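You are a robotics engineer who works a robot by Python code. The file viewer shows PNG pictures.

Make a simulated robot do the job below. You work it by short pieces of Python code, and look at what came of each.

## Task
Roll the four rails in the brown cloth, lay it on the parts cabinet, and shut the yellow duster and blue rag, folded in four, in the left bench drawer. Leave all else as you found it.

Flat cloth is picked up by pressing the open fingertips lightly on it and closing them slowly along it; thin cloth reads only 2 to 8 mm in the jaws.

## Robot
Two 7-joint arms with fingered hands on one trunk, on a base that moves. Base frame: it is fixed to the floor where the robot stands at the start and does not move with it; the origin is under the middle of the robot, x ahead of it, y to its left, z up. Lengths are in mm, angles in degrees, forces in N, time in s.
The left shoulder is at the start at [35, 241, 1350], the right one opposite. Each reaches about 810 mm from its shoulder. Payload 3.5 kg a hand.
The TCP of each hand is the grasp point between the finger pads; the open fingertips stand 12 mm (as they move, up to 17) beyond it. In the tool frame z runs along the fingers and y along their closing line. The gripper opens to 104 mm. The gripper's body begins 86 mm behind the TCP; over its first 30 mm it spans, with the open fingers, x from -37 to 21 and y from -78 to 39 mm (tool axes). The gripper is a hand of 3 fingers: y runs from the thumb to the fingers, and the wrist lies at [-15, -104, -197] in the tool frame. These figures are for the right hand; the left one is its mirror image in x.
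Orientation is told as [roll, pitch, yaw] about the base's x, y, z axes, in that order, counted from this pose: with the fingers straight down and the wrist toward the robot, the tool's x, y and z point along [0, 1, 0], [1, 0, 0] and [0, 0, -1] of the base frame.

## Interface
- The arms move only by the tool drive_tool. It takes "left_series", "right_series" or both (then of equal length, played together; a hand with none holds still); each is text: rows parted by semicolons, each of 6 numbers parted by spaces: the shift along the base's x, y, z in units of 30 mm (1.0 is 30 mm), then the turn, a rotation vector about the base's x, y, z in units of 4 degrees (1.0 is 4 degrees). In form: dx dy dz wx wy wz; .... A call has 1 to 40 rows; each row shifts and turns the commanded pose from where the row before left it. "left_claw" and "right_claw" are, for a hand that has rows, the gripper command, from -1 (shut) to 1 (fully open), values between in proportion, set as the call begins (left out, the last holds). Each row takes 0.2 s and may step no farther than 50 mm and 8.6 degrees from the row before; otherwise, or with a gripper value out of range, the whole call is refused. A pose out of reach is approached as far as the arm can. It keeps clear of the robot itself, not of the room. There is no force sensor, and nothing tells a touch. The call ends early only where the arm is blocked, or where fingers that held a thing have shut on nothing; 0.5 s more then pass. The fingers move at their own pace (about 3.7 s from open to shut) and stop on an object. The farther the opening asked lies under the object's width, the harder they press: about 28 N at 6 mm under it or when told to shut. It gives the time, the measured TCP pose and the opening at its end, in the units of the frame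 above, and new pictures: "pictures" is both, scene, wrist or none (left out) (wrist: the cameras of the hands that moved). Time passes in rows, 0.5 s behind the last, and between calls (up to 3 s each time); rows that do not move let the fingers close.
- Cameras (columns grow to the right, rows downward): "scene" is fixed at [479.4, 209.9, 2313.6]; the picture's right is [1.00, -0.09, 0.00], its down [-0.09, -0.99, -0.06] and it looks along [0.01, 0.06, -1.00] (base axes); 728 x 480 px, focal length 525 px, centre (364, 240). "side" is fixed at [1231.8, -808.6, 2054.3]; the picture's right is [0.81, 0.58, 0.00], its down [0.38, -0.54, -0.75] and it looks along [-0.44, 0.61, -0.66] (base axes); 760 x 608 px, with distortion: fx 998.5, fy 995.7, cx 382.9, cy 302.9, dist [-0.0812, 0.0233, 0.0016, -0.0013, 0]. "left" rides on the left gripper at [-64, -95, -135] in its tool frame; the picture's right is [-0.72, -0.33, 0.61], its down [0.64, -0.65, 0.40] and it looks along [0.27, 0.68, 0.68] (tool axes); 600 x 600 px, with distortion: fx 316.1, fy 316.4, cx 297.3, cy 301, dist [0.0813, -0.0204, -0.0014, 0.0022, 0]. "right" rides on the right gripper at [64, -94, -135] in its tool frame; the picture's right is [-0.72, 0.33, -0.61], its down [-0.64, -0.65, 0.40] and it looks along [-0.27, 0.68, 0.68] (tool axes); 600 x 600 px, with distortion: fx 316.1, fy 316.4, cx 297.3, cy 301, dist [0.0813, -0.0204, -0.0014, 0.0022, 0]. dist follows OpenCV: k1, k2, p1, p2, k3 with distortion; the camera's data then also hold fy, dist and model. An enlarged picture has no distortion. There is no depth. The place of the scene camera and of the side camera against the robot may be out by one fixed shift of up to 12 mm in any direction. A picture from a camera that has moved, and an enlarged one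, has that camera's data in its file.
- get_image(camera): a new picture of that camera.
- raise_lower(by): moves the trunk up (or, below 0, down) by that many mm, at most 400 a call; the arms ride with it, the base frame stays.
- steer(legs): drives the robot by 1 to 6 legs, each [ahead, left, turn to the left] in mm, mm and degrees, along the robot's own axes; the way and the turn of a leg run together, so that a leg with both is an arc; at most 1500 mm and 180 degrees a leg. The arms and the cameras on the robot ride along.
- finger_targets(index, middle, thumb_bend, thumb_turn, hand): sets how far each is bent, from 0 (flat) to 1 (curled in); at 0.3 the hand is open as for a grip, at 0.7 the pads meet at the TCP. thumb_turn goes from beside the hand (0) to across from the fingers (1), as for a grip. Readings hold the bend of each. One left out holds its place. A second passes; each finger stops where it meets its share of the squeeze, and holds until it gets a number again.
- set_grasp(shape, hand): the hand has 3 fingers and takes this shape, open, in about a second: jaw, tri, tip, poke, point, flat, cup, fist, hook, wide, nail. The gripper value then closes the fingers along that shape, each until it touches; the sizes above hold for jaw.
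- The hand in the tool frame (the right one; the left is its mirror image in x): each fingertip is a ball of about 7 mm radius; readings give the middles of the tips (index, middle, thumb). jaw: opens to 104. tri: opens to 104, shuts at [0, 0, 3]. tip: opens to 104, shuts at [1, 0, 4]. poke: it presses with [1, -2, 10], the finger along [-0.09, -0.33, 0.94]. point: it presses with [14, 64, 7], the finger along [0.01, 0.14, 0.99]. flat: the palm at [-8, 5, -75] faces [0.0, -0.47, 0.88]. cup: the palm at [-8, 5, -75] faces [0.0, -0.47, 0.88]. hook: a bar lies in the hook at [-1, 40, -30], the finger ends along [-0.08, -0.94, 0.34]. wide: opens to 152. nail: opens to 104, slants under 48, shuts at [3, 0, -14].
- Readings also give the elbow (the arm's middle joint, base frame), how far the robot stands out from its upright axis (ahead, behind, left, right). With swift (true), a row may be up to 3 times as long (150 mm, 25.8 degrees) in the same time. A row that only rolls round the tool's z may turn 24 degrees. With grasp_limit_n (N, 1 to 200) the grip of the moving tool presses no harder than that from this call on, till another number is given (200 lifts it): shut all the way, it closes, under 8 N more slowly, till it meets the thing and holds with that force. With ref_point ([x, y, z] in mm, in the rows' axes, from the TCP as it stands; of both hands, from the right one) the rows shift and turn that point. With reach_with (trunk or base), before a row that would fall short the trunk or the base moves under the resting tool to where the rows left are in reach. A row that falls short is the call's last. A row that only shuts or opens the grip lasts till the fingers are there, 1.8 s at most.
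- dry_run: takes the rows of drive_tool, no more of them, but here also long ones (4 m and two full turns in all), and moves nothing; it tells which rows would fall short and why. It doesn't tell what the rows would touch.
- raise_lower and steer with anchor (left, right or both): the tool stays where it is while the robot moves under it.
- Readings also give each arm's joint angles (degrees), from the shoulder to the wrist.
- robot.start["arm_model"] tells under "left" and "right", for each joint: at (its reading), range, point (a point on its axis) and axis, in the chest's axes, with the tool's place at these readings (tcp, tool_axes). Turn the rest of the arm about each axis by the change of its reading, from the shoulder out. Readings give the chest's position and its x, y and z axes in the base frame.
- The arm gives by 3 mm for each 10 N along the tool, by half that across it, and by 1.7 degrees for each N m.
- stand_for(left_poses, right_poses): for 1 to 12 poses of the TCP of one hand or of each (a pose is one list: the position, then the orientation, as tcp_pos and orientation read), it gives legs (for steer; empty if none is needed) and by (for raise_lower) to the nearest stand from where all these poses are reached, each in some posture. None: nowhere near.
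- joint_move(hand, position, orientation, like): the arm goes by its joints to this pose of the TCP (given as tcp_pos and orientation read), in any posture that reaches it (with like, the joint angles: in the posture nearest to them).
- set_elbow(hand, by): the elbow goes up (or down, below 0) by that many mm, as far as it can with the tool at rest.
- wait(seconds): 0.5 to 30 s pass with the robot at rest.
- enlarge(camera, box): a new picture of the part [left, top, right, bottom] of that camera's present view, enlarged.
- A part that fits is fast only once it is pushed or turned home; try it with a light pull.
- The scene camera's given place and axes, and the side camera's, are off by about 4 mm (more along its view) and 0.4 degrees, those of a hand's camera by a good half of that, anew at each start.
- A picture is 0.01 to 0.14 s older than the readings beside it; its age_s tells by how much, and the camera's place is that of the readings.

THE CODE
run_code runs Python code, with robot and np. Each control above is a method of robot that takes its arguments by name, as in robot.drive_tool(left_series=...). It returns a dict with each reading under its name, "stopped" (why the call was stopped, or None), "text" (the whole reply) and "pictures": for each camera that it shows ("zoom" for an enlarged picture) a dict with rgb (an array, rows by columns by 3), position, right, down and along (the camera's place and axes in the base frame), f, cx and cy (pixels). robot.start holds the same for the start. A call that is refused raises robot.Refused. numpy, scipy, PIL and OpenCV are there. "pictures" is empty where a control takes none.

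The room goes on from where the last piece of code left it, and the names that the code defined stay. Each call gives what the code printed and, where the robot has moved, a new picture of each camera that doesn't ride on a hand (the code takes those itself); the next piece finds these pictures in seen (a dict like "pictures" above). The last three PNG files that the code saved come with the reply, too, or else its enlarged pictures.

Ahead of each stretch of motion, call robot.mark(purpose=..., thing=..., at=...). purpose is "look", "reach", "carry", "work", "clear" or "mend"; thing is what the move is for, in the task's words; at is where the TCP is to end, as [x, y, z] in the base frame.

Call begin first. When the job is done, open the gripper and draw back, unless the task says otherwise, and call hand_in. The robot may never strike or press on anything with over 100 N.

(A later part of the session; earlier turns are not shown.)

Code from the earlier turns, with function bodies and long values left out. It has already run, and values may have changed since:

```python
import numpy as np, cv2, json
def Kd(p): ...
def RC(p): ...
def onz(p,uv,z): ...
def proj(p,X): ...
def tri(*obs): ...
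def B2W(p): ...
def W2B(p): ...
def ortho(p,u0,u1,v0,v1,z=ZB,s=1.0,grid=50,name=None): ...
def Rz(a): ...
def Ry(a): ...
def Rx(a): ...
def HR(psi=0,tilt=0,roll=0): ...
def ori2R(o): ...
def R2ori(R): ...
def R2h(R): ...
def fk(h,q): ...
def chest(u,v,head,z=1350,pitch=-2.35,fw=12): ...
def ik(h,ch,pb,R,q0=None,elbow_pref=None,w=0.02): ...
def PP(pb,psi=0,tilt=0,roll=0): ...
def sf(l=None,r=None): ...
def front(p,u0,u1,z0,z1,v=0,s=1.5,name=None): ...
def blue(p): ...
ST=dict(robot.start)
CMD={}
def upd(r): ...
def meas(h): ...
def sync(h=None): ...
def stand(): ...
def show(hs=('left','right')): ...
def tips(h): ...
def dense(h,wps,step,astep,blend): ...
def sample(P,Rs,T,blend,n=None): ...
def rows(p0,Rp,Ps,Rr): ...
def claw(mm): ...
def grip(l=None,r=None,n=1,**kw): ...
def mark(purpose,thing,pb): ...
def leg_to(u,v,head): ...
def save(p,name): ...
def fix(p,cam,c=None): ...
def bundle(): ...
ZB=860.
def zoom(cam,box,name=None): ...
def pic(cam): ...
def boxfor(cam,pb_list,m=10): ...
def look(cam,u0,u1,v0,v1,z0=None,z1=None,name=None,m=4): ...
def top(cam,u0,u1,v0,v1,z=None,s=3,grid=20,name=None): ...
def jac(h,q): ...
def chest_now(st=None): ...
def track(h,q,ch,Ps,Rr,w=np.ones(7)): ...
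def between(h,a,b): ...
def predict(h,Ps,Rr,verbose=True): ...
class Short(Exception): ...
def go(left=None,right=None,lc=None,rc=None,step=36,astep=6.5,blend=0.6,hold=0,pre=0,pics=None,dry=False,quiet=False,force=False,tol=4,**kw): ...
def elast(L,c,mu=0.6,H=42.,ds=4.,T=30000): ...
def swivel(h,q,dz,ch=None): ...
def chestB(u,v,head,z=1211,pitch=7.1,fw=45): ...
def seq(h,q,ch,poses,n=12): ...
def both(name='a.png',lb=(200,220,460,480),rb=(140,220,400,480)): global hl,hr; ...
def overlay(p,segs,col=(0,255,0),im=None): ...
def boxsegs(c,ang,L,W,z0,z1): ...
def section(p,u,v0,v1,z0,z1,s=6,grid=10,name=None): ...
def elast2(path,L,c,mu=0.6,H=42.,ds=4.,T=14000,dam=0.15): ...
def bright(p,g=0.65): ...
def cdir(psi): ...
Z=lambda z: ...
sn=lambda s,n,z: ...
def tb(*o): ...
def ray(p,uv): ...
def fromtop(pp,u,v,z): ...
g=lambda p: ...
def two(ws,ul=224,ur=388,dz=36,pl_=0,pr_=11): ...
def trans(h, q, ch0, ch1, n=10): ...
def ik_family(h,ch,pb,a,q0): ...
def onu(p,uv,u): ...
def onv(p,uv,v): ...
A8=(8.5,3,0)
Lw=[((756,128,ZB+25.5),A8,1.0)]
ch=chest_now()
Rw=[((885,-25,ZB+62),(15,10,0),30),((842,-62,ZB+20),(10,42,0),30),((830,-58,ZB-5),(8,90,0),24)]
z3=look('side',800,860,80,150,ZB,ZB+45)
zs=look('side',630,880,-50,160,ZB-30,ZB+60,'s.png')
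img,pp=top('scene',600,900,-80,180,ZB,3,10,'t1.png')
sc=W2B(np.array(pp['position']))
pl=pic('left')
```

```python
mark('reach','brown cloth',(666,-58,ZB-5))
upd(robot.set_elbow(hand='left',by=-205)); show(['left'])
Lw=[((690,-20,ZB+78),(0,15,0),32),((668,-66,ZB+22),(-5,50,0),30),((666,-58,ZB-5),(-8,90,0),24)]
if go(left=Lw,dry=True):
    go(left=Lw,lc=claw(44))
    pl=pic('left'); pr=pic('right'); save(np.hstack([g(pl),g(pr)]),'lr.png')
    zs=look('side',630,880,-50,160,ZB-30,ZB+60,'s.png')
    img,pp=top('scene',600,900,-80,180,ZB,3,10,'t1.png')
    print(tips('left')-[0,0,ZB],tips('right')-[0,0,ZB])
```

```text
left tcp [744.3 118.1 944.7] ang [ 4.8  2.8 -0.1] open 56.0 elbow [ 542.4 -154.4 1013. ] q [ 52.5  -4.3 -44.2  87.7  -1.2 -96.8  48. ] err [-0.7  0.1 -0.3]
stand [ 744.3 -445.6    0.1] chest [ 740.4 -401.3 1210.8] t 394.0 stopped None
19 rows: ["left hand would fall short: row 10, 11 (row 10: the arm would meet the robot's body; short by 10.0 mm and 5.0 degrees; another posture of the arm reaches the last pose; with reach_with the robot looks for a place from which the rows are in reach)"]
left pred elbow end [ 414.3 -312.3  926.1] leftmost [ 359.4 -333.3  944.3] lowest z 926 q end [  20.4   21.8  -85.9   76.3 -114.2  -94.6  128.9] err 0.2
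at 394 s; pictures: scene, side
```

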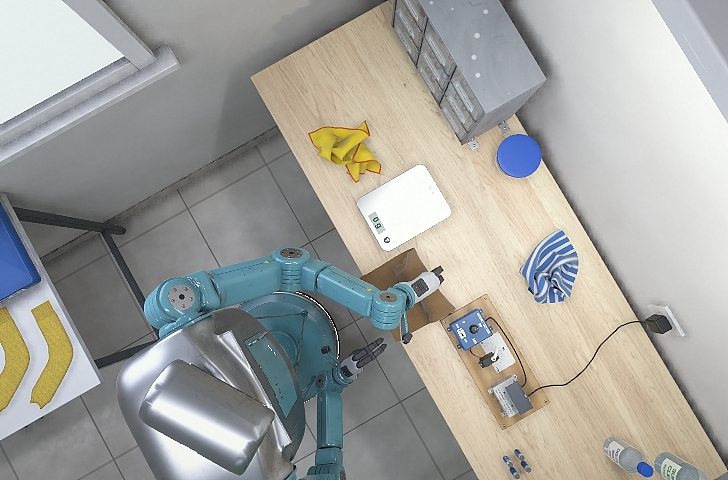

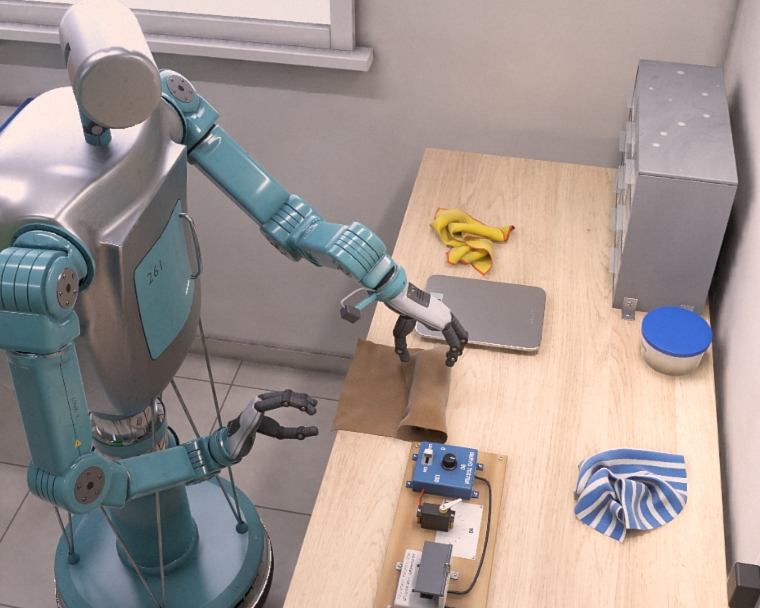

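```python
Lw=[((685,5,ZB+72),(-10,6,0),32),((664,-50,ZB+24),(-17,28,0),30),((666,-54,ZB-1),(-16,58,0),24),((666,-52,ZB-5),(-8,90,0),24)]
if go(left=Lw,dry=True):
    go(left=Lw,lc=claw(44))
    pl=pic('left'); pr=pic('right'); save(np.hstack([g(pl),g(pr)]),'lr.png')
    zs=look('side',630,880,-50,160,ZB-30,ZB+60,'s.png')
    img,pp=top('scene',600,900,-80,180,ZB,3,10,'t1.png')
    print(tips('left')-[0,0,ZB],tips('right')-[0,0,ZB])
```

```text
20 rows: ['every row is in reach']
left pred elbow end [ 432.3 -368.7  913.3] leftmost [ 347.7 -366.9  946.8] lowest z 913 q end [   6.9   17.7  -61.9   75.7 -132.3  -81.7  137.5] err 0.2
left tcp [665.4 -51.  853.3] ang [-87.3  89.9  79.2] open 44.2 elbow [ 426.5 -353.4  917. ] q [  10.6   19.1  -67.8   74.9 -127.3  -84.8  135.6] err [-0.6  1.  -1.7]
stand [ 744.3 -445.6    0.1] chest [ 740.5 -401.6 1211.5] t 399.0 stopped None
[[671.6 -48.2  23. ]
 [655.3 -45.8  22.3]
 [665.4 -48.7 -36.6]] [[824.  -54.1  23.3]
 [840.1 -52.3  21.6]
 [829.8 -54.8 -36.1]]
at 399 s; pictures: scene, side, lr.png, s.png, t1.png
```

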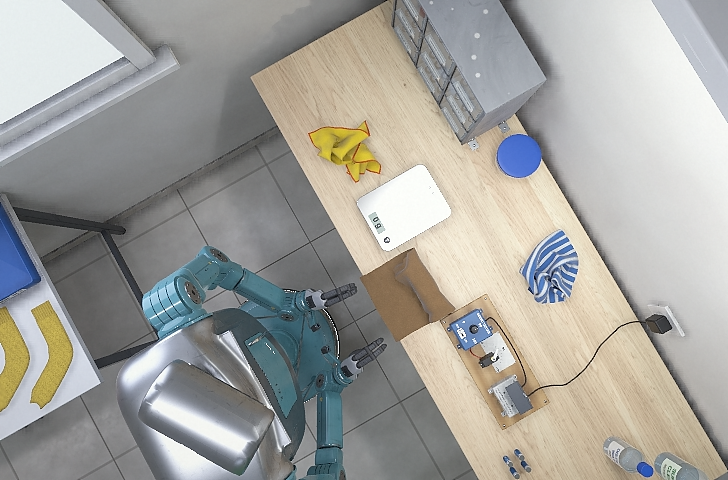

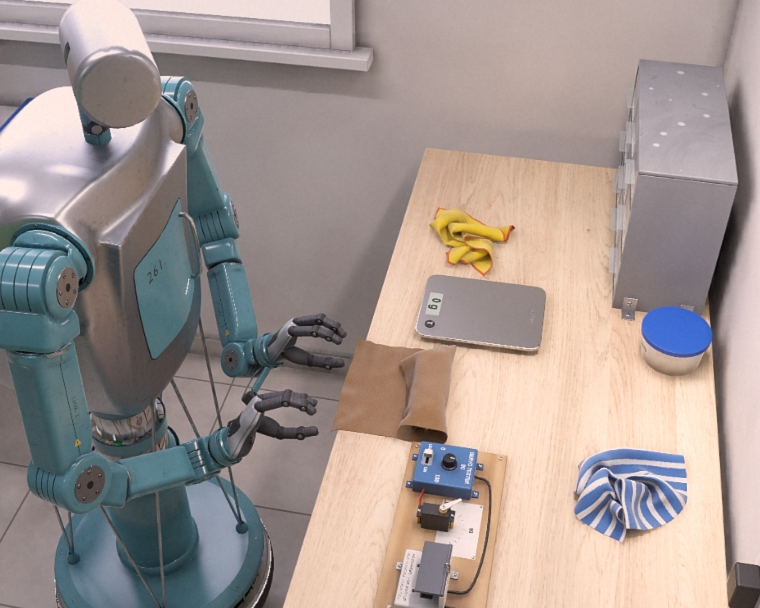

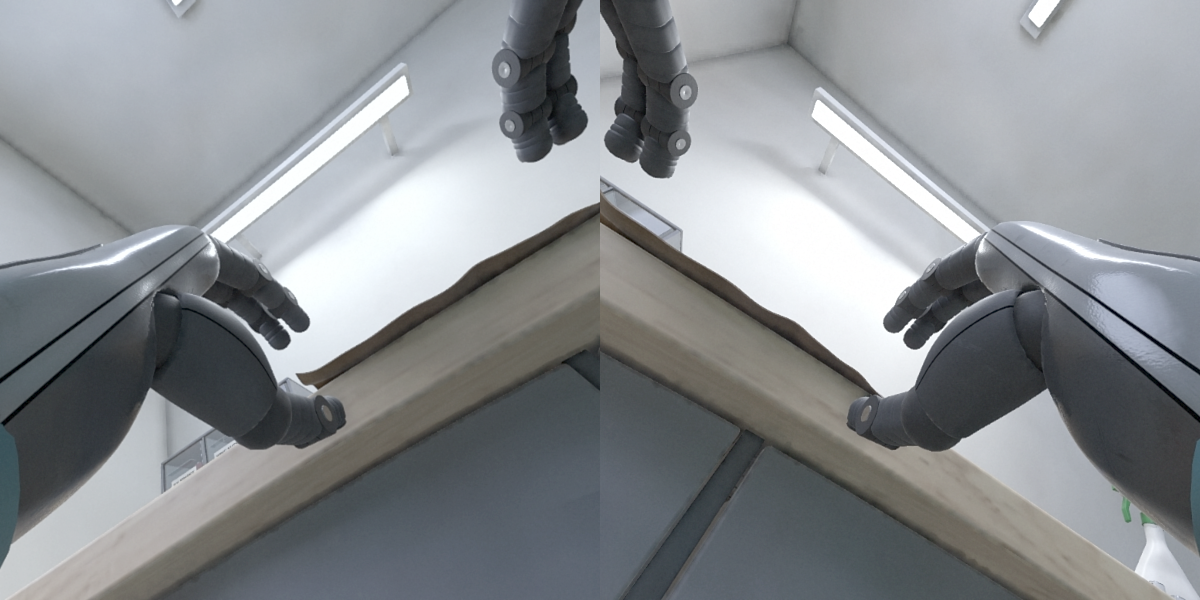

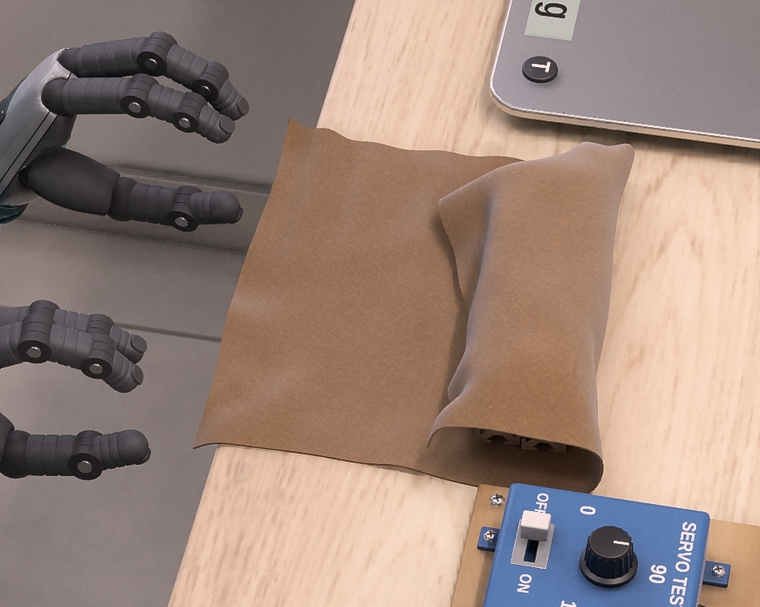

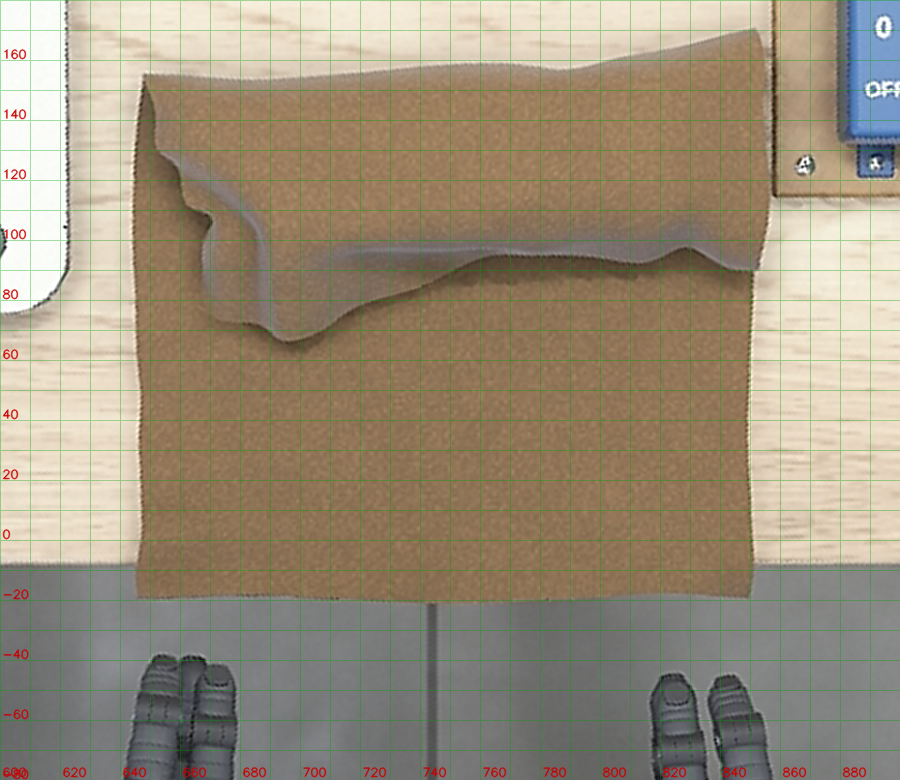

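```python
AL=(-8,90,0); AR=(8,90,0)
path=[(-24,10,14),(-20.8,19.5,8),(-20.8,27.5,4),(-19.1,33.5,4),(-15.3,38,4),(-8.3,41,5),(6,42.5,6)]
mark('reach','brown cloth',(666,6,ZB+42))
go(left=[((666,v,ZB+z),AL,s) for v,z,s in path],right=[((831,v,ZB+z),AR,s) for v,z,s in path],blend=0.25)
print(tips('left')-[0,0,ZB],tips('right')-[0,0,ZB])
both('a.png')
zs=look('side',630,880,-50,160,ZB-30,ZB+60,'s.png')
```

```text
left tcp [667.6 -17.5 897.3] ang [-6.8 86.9 -1.7] open 47.4 elbow [ 406.8 -341.2  924. ] q [  12.9   22.8  -65.    87.7 -120.6  -73.2  129.2] err [  1.6 -23.5  -5.2]
right tcp [829.1 -16.9 897.3] ang [ 8.5 87.1 -0.1] open 47.7 elbow [1087.4 -337.4  929. ] q [  13.7   25.6  -66.2   88.6 -119.2  -74.6  129.9] err [ -1.9 -22.9  -5.2]
stand [ 740.1 -448.     0.1] chest [ 740.6 -409.8 1211.7] t 402.2 stopped None
left tcp [667.6 -17.5 897.3] ang [-6.8 86.9 -1.7] open 47.4 elbow [ 406.8 -341.2  924. ] q [  12.9   22.8  -65.    87.7 -120.6  -73.2  129.2] err [  1.6 -23.5  -5.2]
right tcp [829.1 -16.9 897.3] ang [ 8.5 87.1 -0.1] open 47.7 elbow [1087.4 -337.4  929. ] q [  13.7   25.6  -66.2   88.6 -119.2  -74.6  129.9] err [ -1.9 -22.9  -5.2]
stand [ 740.1 -448.     0.1] chest [ 740.6 -409.8 1211.7] t 402.2 stopped None
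Traceback (most recent call last):
  File "code142", line 4, in <module>
    go(left=[((666,v,ZB+z),AL,s) for v,z,s in path],right=[((831,v,ZB+z),AR,s) for v,z,s in path],blend=0.25)
    ~~^^^^^^^^^^^^^^^^^^^^^^^^^^^^^^^^^^^^^^^^^^^^^^^^^^^^^^^^^^^^^^^^^^^^^^^^^^^^^^^^^^^^^^^^^^^^^^^^^^^^^^^
  File "code32", line 39, in go
    if np.linalg.norm(meas(h)[0]-CMD[h][0])>tol: show(); raise Short('off target')
                                                         ^^^^^^^^^^^^^^^^^^^^^^^^^
Short: off target
at 402 s; pictures: scene, side
```

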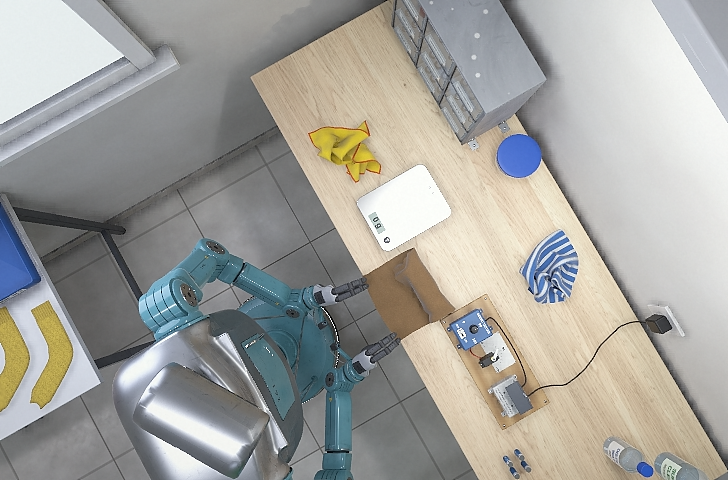

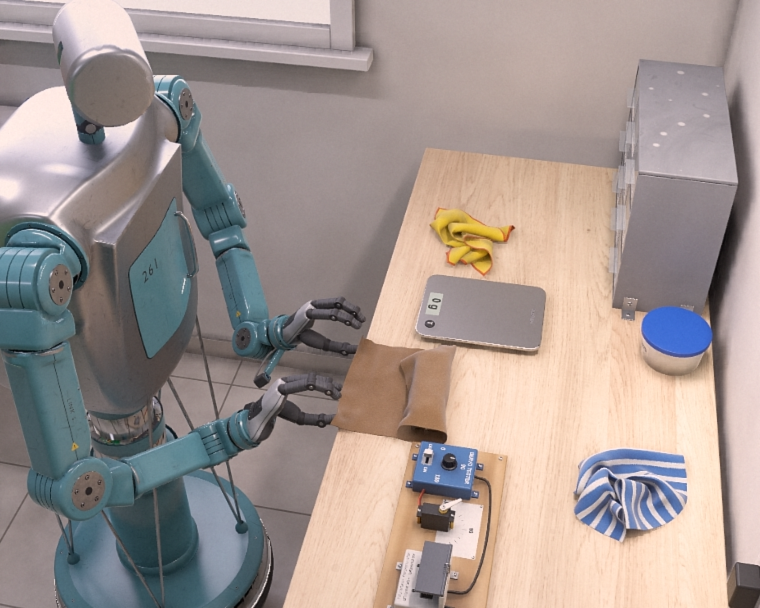

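```python
T0=(tips('left')-[0,0,ZB],tips('right')-[0,0,ZB])
mark('mend','brown cloth',(666,-25,ZB+30))
go(left=[((666,-25,ZB+31),AL,16)],right=[((831,-25,ZB+31),AR,16)],tol=30)
print(T0); print(tips('left')-[0,0,ZB],tips('right')-[0,0,ZB])
both('a.png')
zs=look('side',630,880,-50,160,ZB-30,ZB+60,'s.png')
z3=look('side',800,870,-50,20,ZB-20,ZB+20,'s2.png')
```

```text
left tcp [665.4 -24.2 890.1] ang [-80.6  89.9  72.4] open 43.8 elbow [ 411.2 -341.   922. ] q [  12.8   22.   -66.3   83.8 -124.1  -78.4  131.5] err [-0.6  0.8 -0.9]
right tcp [830.8 -24.7 890.3] ang [ 117.4   89.9 -109.3] open 43.8 elbow [1083.  -339.8  927. ] q [  13.3   24.6  -67.4   85.1 -122.6  -79.6  132. ] err [-0.2  0.3 -0.7]
stand [ 740.2 -447.6    0.1] chest [ 740.5 -401.8 1211.5] t 403.7 stopped None
(array([[674. , -13.1,  66.8],
       [657.7, -10.7,  66. ],
       [666.5, -16.2,   3. ]]), array([[822.9, -12.3,  66.6],
       [839. , -10.5,  64.9],
       [831.4, -17. ,   2.1]]))
[[671.6 -21.5  59.8]
 [655.3 -19.   59.1]
 [665.4 -20.9  -0.3]] [[824.7 -21.5  59.8]
 [840.8 -19.7  58.1]
 [830.1 -21.8   0.6]]
at 404 s; pictures: scene, side, a.png, s.png, s2.png
```

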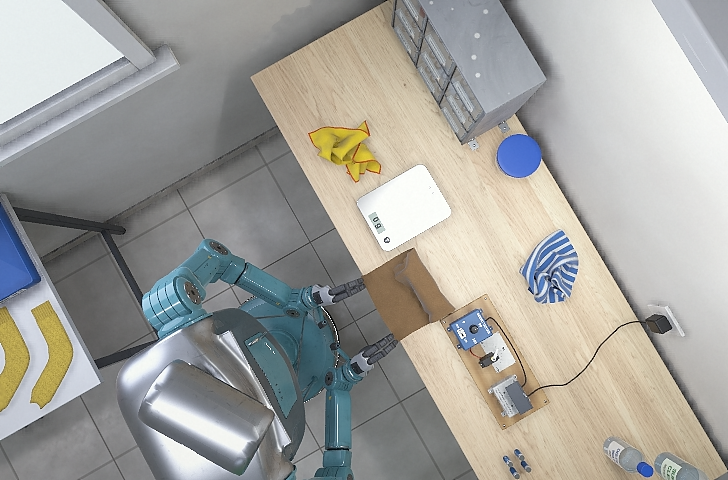

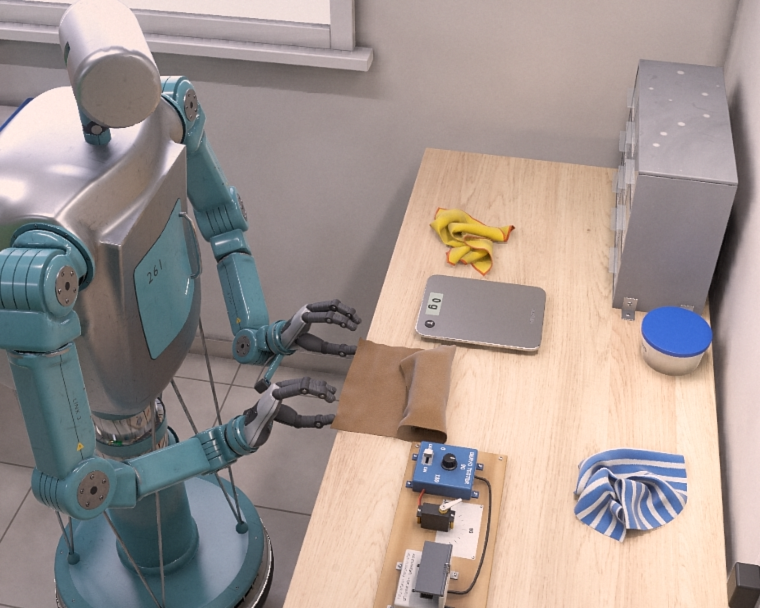

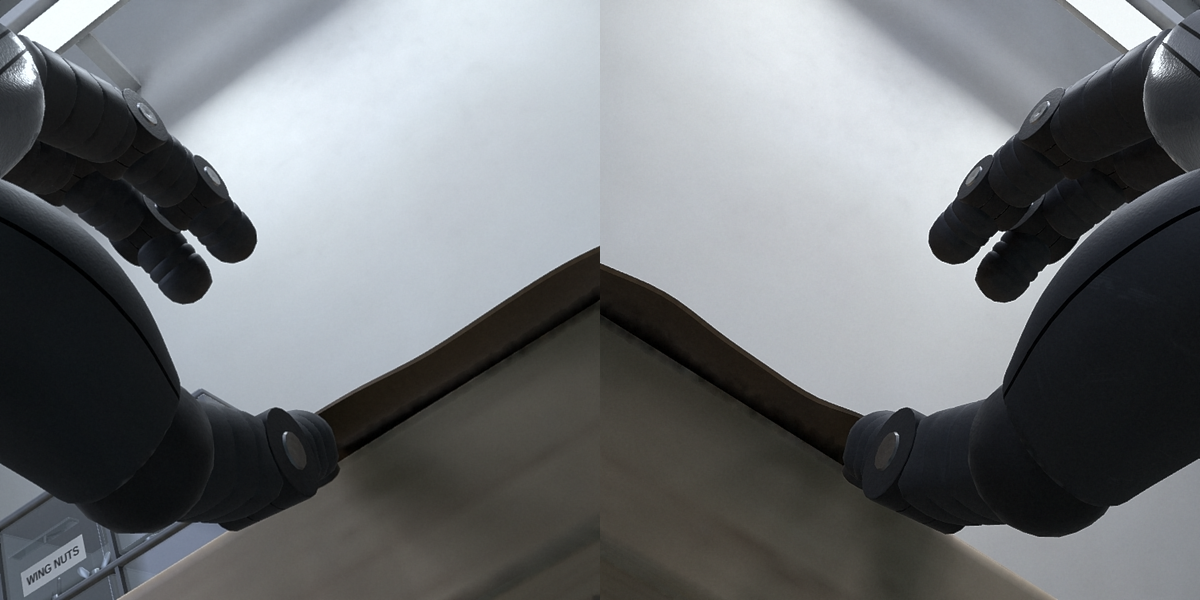

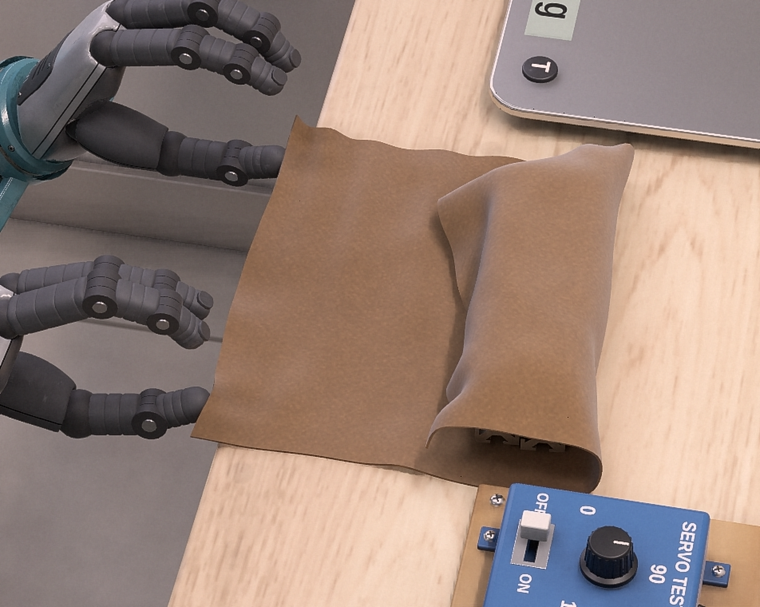

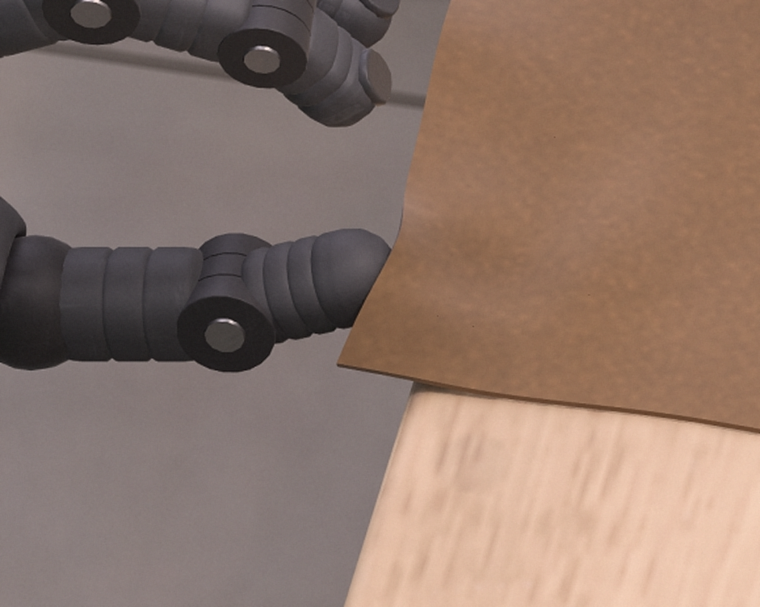

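```python
mark('reach','brown cloth',(666,6,ZB+42))
path=[(-25,20,6),(-21.6,20,4),(-21.6,42.5,5)]
go(left=[((666,v,ZB+z),AL,s) for v,z,s in path],right=[((831,v+0.5,ZB+z),AR,s) for v,z,s in path],blend=0.15)
print(tips('left')-[0,0,ZB],tips('right')-[0,0,ZB])
both('a.png')
z3=look('side',800,870,-50,20,ZB-20,ZB+20,'s2.png')
z4=look('side',630,700,-50,20,ZB-20,ZB+20,'s3.png')
```

```text
left tcp [665.5 -21.  901.8] ang [-66.6  89.9  58.4] open 44.2 elbow [ 407.2 -340.3  924. ] q [  13.    22.9  -66.    86.9 -123.3  -76.7  129.8] err [-0.5  0.6 -0.7]
right tcp [831.2 -20.5 901.5] ang [ 99.3  89.9 -91.1] open 43.8 elbow [1087.9 -338.7  929. ] q [  13.6   25.6  -66.9   88.  -121.8  -77.9  130.5] err [ 0.2  0.6 -1. ]
stand [ 740.2 -447.6    0.1] chest [ 740.5 -401.7 1211.5] t 406.2 stopped None
[[671.7 -18.2  71.5]
 [655.4 -15.8  70.8]
 [665.5 -17.7  11.4]] [[825.2 -17.3  71. ]
 [841.3 -15.5  69.3]
 [831.1 -17.7  12.4]]
at 406 s; pictures: scene, side, a.png, s2.png, s3.png
```

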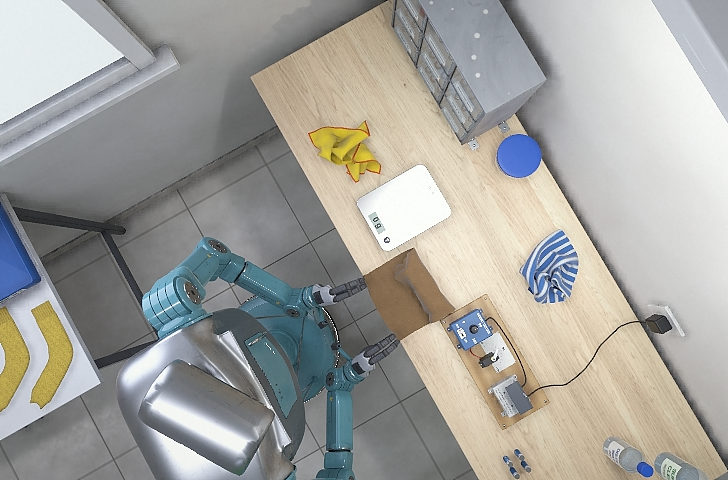

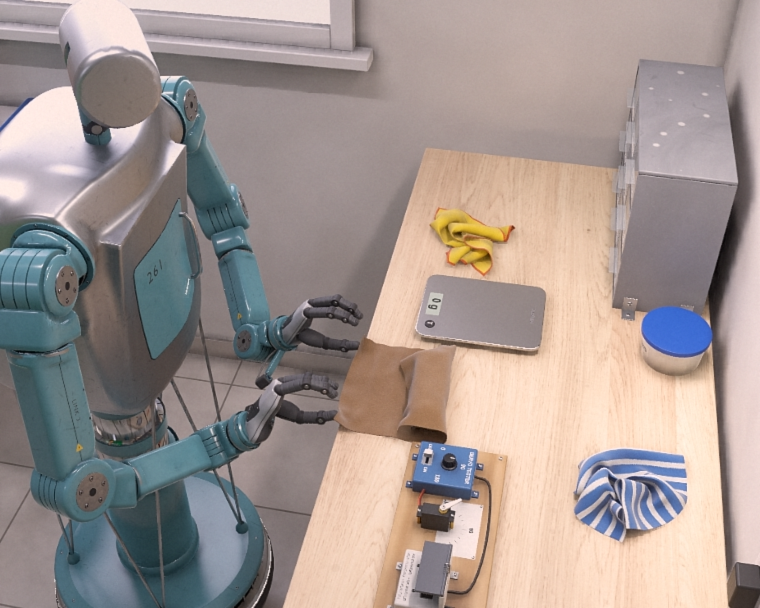

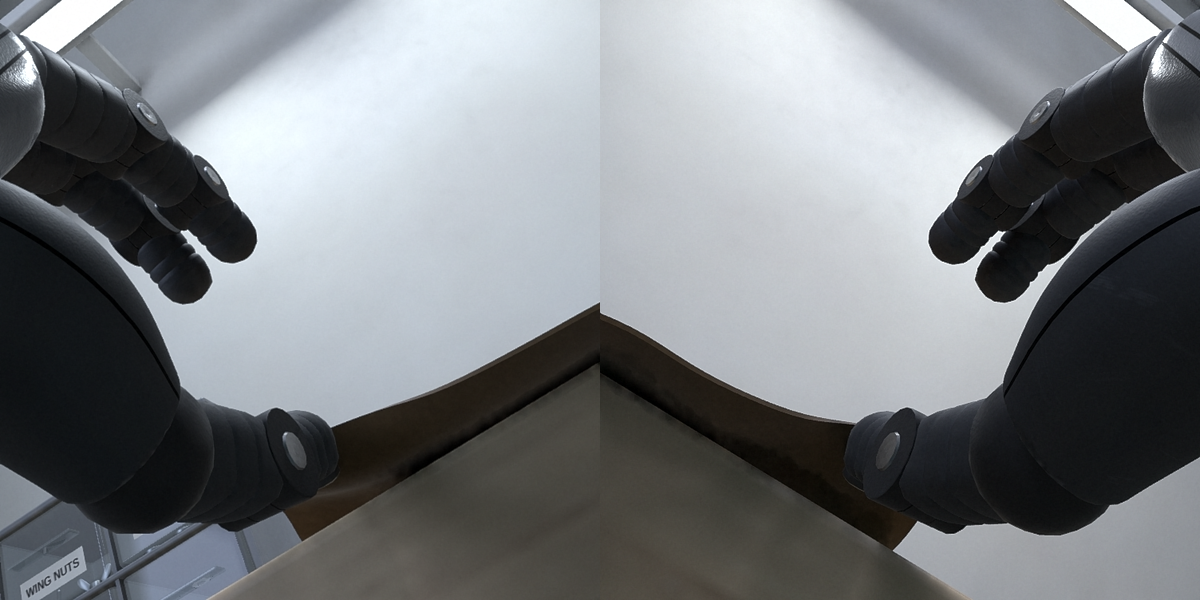

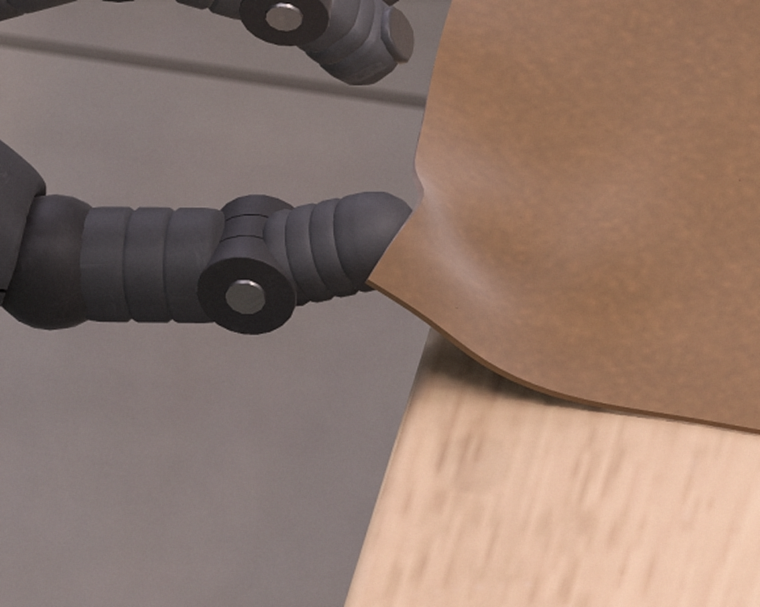

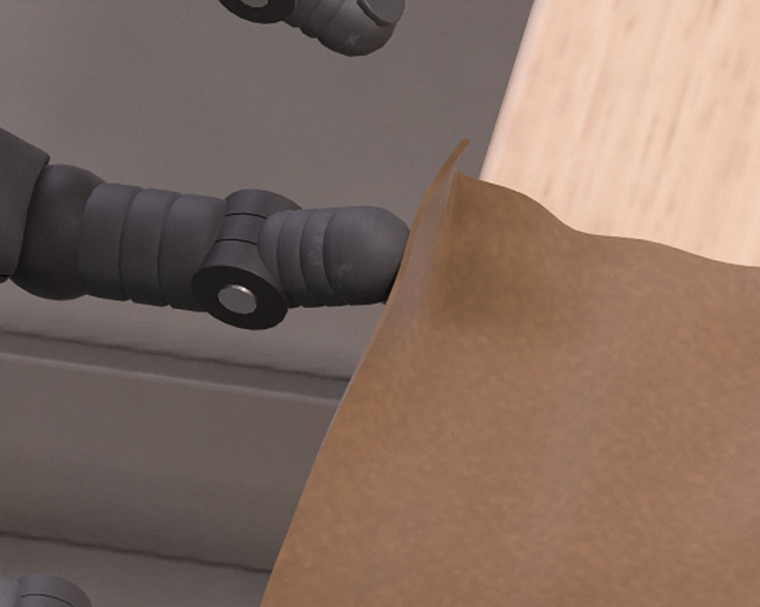

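```python
def tcp_for_thumb(u,v,z,a,op):
    R=HR(*a); d=W2B(R@np.array([0,-(op/2+8),2.6]))-W2B(np.zeros(3))
    return np.array([u,v,ZB+z])-d+[0,-0.6,0.8]
def th(ws,ul=665.5,ur=831,ps=8):
    return ([(tcp_for_thumb(ul,v,z,(-ps,t,0),op),(-ps,t,0),st) for v,z,t,op,st in ws],[(tcp_for_thumb(ur,v,z,(ps,t,0),op),(ps,t,0),st) for v,z,t,op,st in ws])
print(tcp_for_thumb(665.5,-17.7,11.4,AL,44),CMD['left'][0])
Lw,Rw=th([(-18.2,5,90,44,4)]); go(left=Lw,right=Rw,quiet=True)
Lw,Rw=th([(-18.4,5,77,36,8),(-18.4,5,65,28,8),(-18.2,6,52,20,8)])
go(left=Lw,right=Rw,lc=claw(20),rc=claw(20),astep=8,blend=0.1)
print(tips('left')-[0,0,ZB],tips('right')-[0,0,ZB])
both('a.png')
z3=look('side',800,870,-50,20,ZB-20,ZB+20,'s2.png')
z4=look('side',630,700,-50,20,ZB-20,ZB+20,'s3.png')
```

```text
[665.1 -20.9 902.2] [666.  -21.6 902.5]
left tcp [667.   -9.8 882.1] ang [-7.7 52.1 -0.3] open 18.9 elbow [ 388.7 -381.3  927. ] q [  3.7  25.9 -53.2 117.7 -72.5 -49.8  83.5] err [ 0.3  0.  -0.5]
right tcp [830.4 -10.1 881.5] ang [ 8.3 51.9 -0.3] open 20.2 elbow [1113.8 -371.2  937. ] q [  5.7  30.5 -55.3 119.1 -71.1 -52.2  85.9] err [ 0.7 -0.2 -1.1]
stand [ 740.2 -447.6    0.1] chest [ 740.5 -401.7 1211.5] t 409.0 stopped None
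[[673.7   1.1  31.6]
 [658.    5.7  32.9]
 [667.4 -16.6  10. ]] [[822.8   2.1  32.2]
 [839.4   5.5  32.3]
 [831.3 -19.1   5.9]]
at 409 s; pictures: scene, side, a.png, s2.png, s3.png
```

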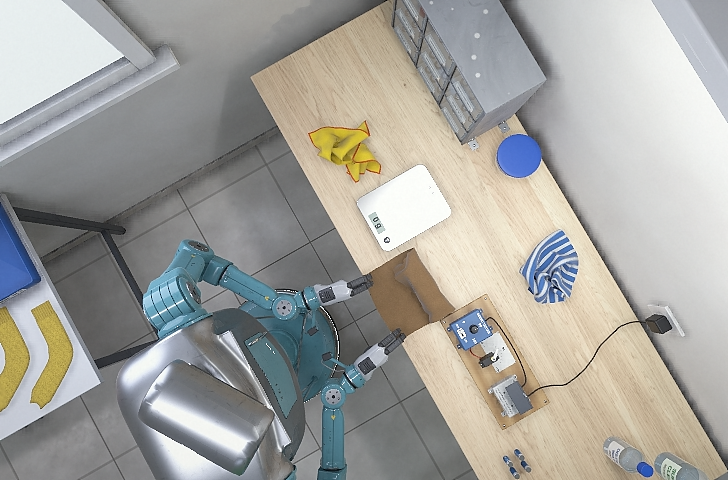

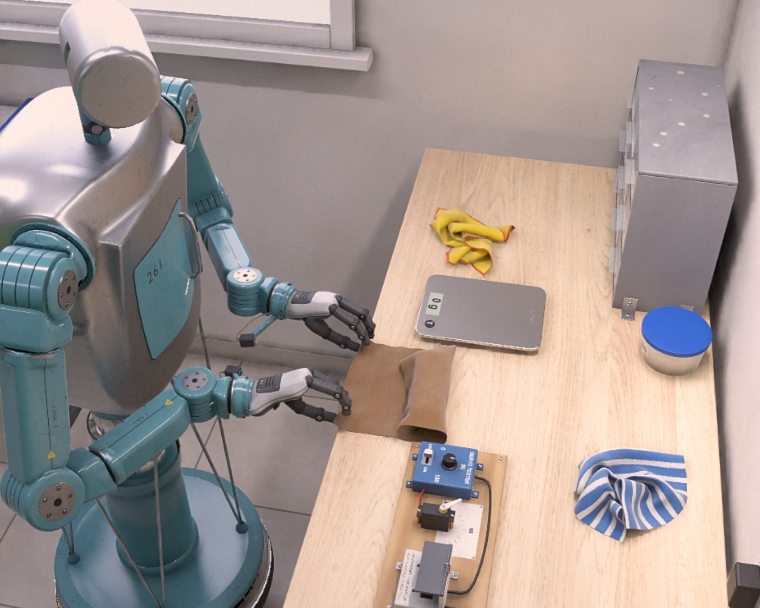

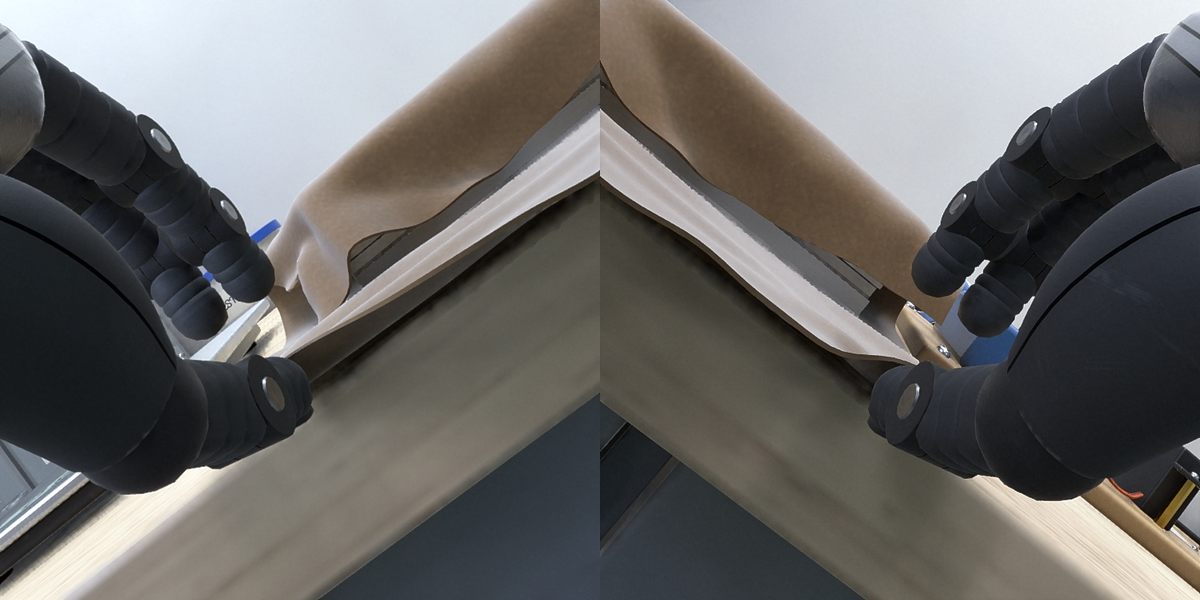

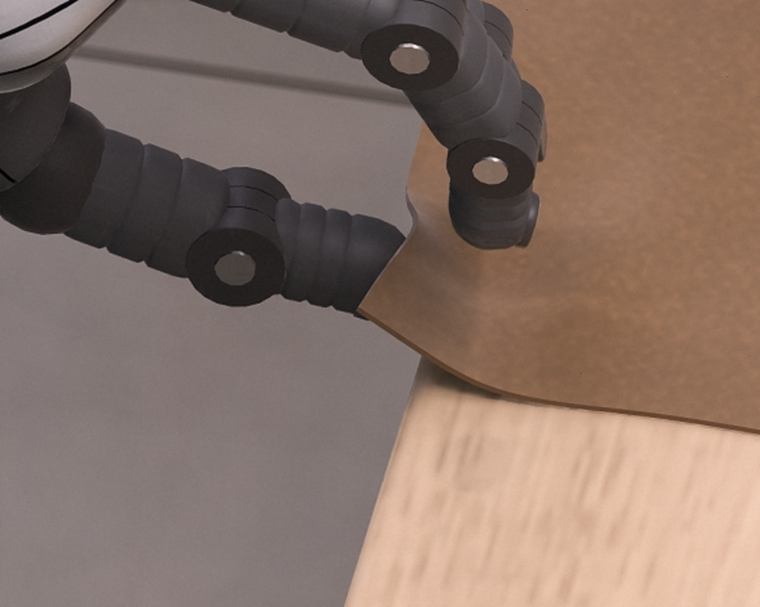

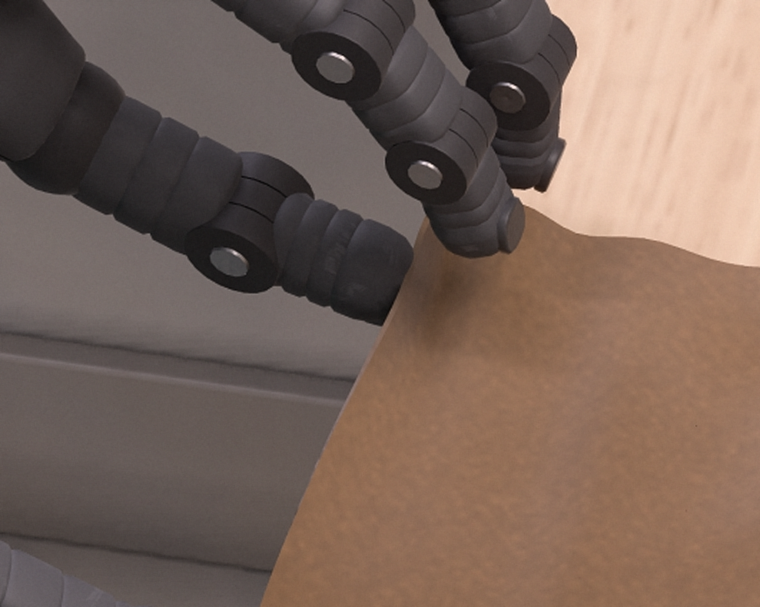

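```python
pl0,pr0=CMD['left'][0].copy(),CMD['right'][0].copy()
go(left=[(pl0+[0,0,2],None,1.2),(pl0+[0,7,2.3],None,3.5)],right=[(pr0+[0,1.5,5.5],None,3.3),(pr0+[0,9,5.8],None,3.7)],blend=0.1)
print(tips('left')-[0,0,ZB],tips('right')-[0,0,ZB])
el=np.linalg.norm(meas('left')[0]-CMD['left'][0]); er=np.linalg.norm(meas('right')[0]-CMD['right'][0])
if el<2 and er<2:
    go(left=[(pl0+[0,14,2.3],None,3.5)],right=[(pr0+[0,16,5.8],None,3.5)],blend=0.1)
    print(tips('left')-[0,0,ZB],tips('right')-[0,0,ZB])
both('a.png')
z3=look('side',800,870,-40,30,ZB-10,ZB+30,'s2.png')
z4=look('side',630,700,-40,30,ZB-10,ZB+30,'s3.png')
```

```text
left tcp [666.3  -2.2 884.2] ang [-7.7 52.1 -0.2] open 19.5 elbow [ 389.8 -376.3  927. ] q [  4.7  25.6 -52.7 117.3 -71.3 -49.4  82.9] err [-0.4  0.7 -0.7]
right tcp [830.2  -0.6 887.5] ang [ 8.2 52.1 -0.3] open 20.2 elbow [1112.2 -365.   936. ] q [  7.   30.1 -54.5 119.1 -69.1 -51.7  84.5] err [ 0.5  0.2 -0.9]
stand [ 740.2 -447.6    0.1] chest [ 740.5 -401.4 1211.5] t 410.4 stopped None
[[674.2  10.7  35.5]
 [656.8  13.4  34.8]
 [665.3 -10.8   8.1]] [[822.6  11.5  38.2]
 [839.2  14.9  38.3]
 [831.   -9.6  11.9]]
left tcp [666.5   5.  884.6] ang [-7.6 52.2 -0.2] open 19.5 elbow [ 392.3 -370.8  926. ] q [  5.6  25.2 -52.2 116.5 -70.5 -48.8  82.7] err [-0.3  0.9 -0.3]
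right tcp [830.7   6.4 887.8] ang [ 8.2 52.1 -0.3] open 20.2 elbow [1110.7 -361.1  936. ] q [  7.8  29.8 -54.1 118.4 -68.1 -51.2  84.3] err [ 1.   0.2 -0.6]
stand [ 740.2 -447.6    0.1] chest [ 740.4 -401.5 1211.5] t 411.4 stopped None
[[674.4  17.9  35.9]
 [657.   20.5  35.2]
 [665.4  -3.6   8.5]] [[823.1  18.5  38.5]
 [839.7  21.9  38.6]
 [831.5  -2.6  12.2]]
at 411 s; pictures: scene, side, a.png, s2.png, s3.png
```

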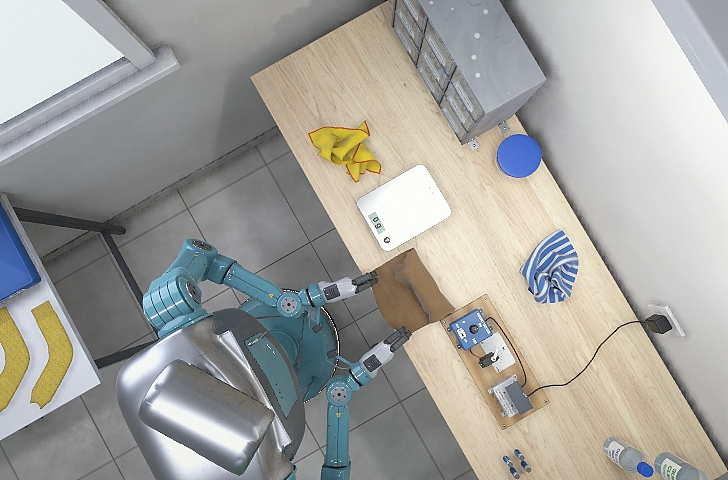

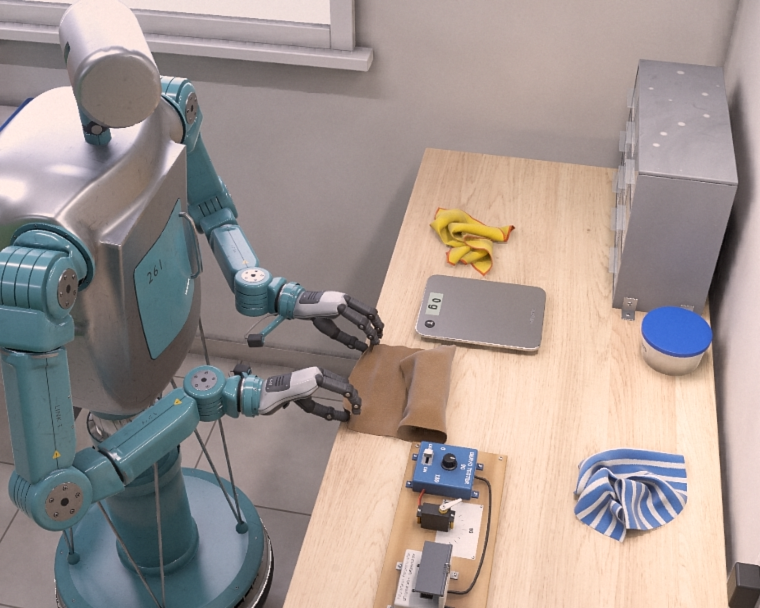

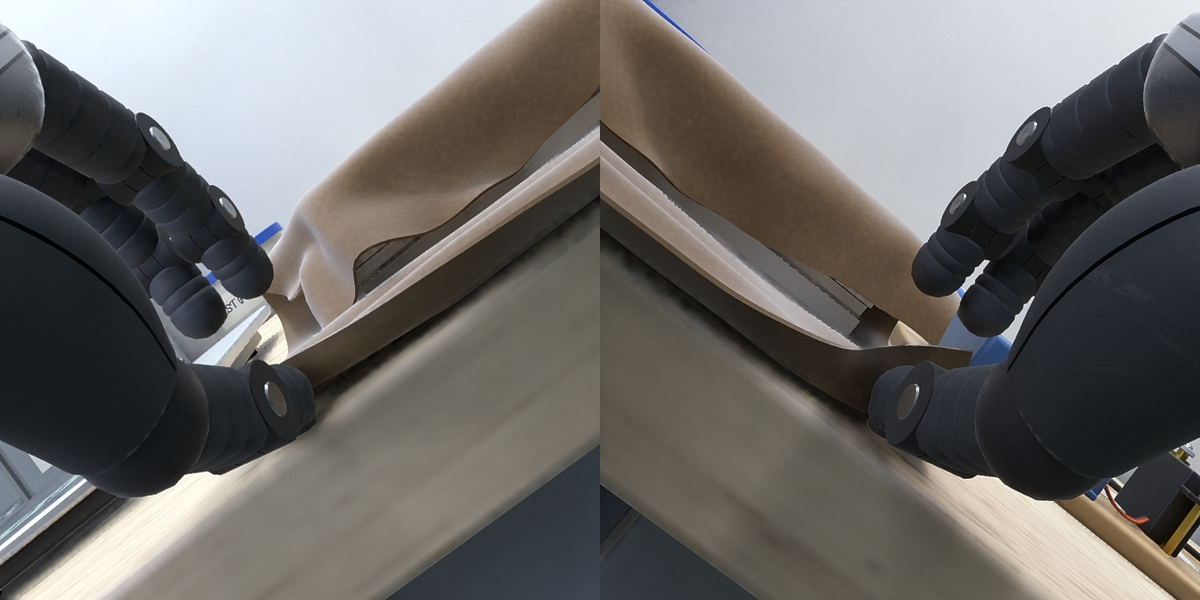

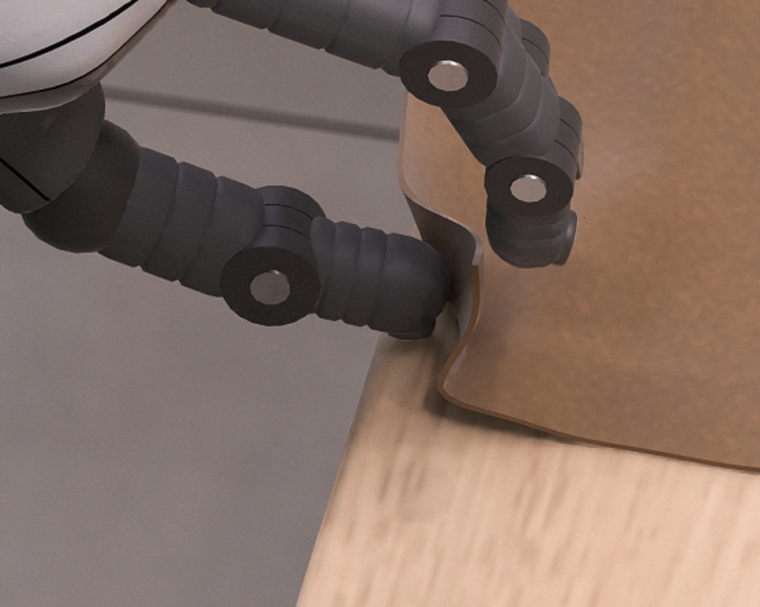

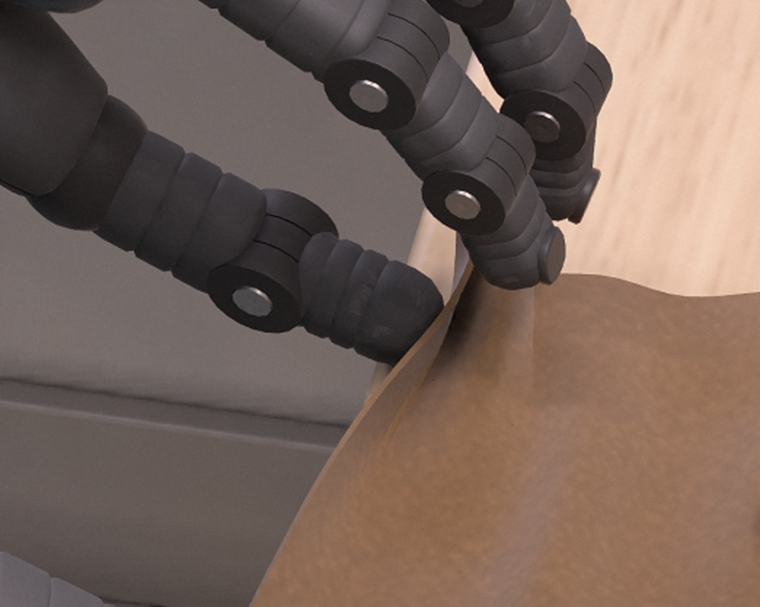

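```python
Lw,Rw=th([(-3.2,10,35,20,8),(-3,10,17,20,8)],ul=665.4,ur=831.3)
if go(left=Lw,right=Rw,dry=True):
    go(left=Lw,right=Rw,blend=0.1)
    print(tips('left')-[0,0,ZB],tips('right')-[0,0,ZB])
    z3=look('side',800,870,-30,40,ZB-10,ZB+30,'s2.png')
    z4=look('side',630,700,-30,40,ZB-10,ZB+30,'s3.png')
    both('a.png')
```

```text
8 rows: ['every row is in reach']
left pred elbow end [ 414.8 -286.7  934.3] leftmost [ 391.9 -369.7  926.2] lowest z 926 q end [ 22.3  20.3 -47.3 124.  -11.7 -79.   45. ] err 0.2
right pred elbow end [1092.9 -278.3  947.2] leftmost [1092.9 -278.3  947.2] lowest z 936 q end [ 24.8  25.9 -49.6 125.5  -8.9 -78.6  49.3] err 0.2
left tcp [667.6  12.8 878.2] ang [-7.9 16.9 -0.1] open 19.8 elbow [ 414.9 -286.7  934. ] q [ 22.4  20.3 -47.3 124.  -11.6 -79.2  45.1] err [-0.1  0.2 -0.3]
right tcp [829.3  12.9 877.7] ang [ 8.  16.8 -0.1] open 21.1 elbow [1094.7 -274.9  949. ] q [ 25.6  26.3 -50.3 125.4  -8.4 -78.9  50.1] err [ 0.3  0.2 -0.8]
stand [ 740.2 -447.6    0.1] chest [ 740.4 -401.6 1210.8] t 413.0 stopped None
[[676.1  29.7  19.4]
 [658.6  31.9  18.7]
 [665.4  -3.5  10.1]] [[821.2  28.8  18.9]
 [837.8  32.1  18.4]
 [831.1  -3.3  10.2]]
at 413 s; pictures: scene, side, s2.png, s3.png, a.png
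```

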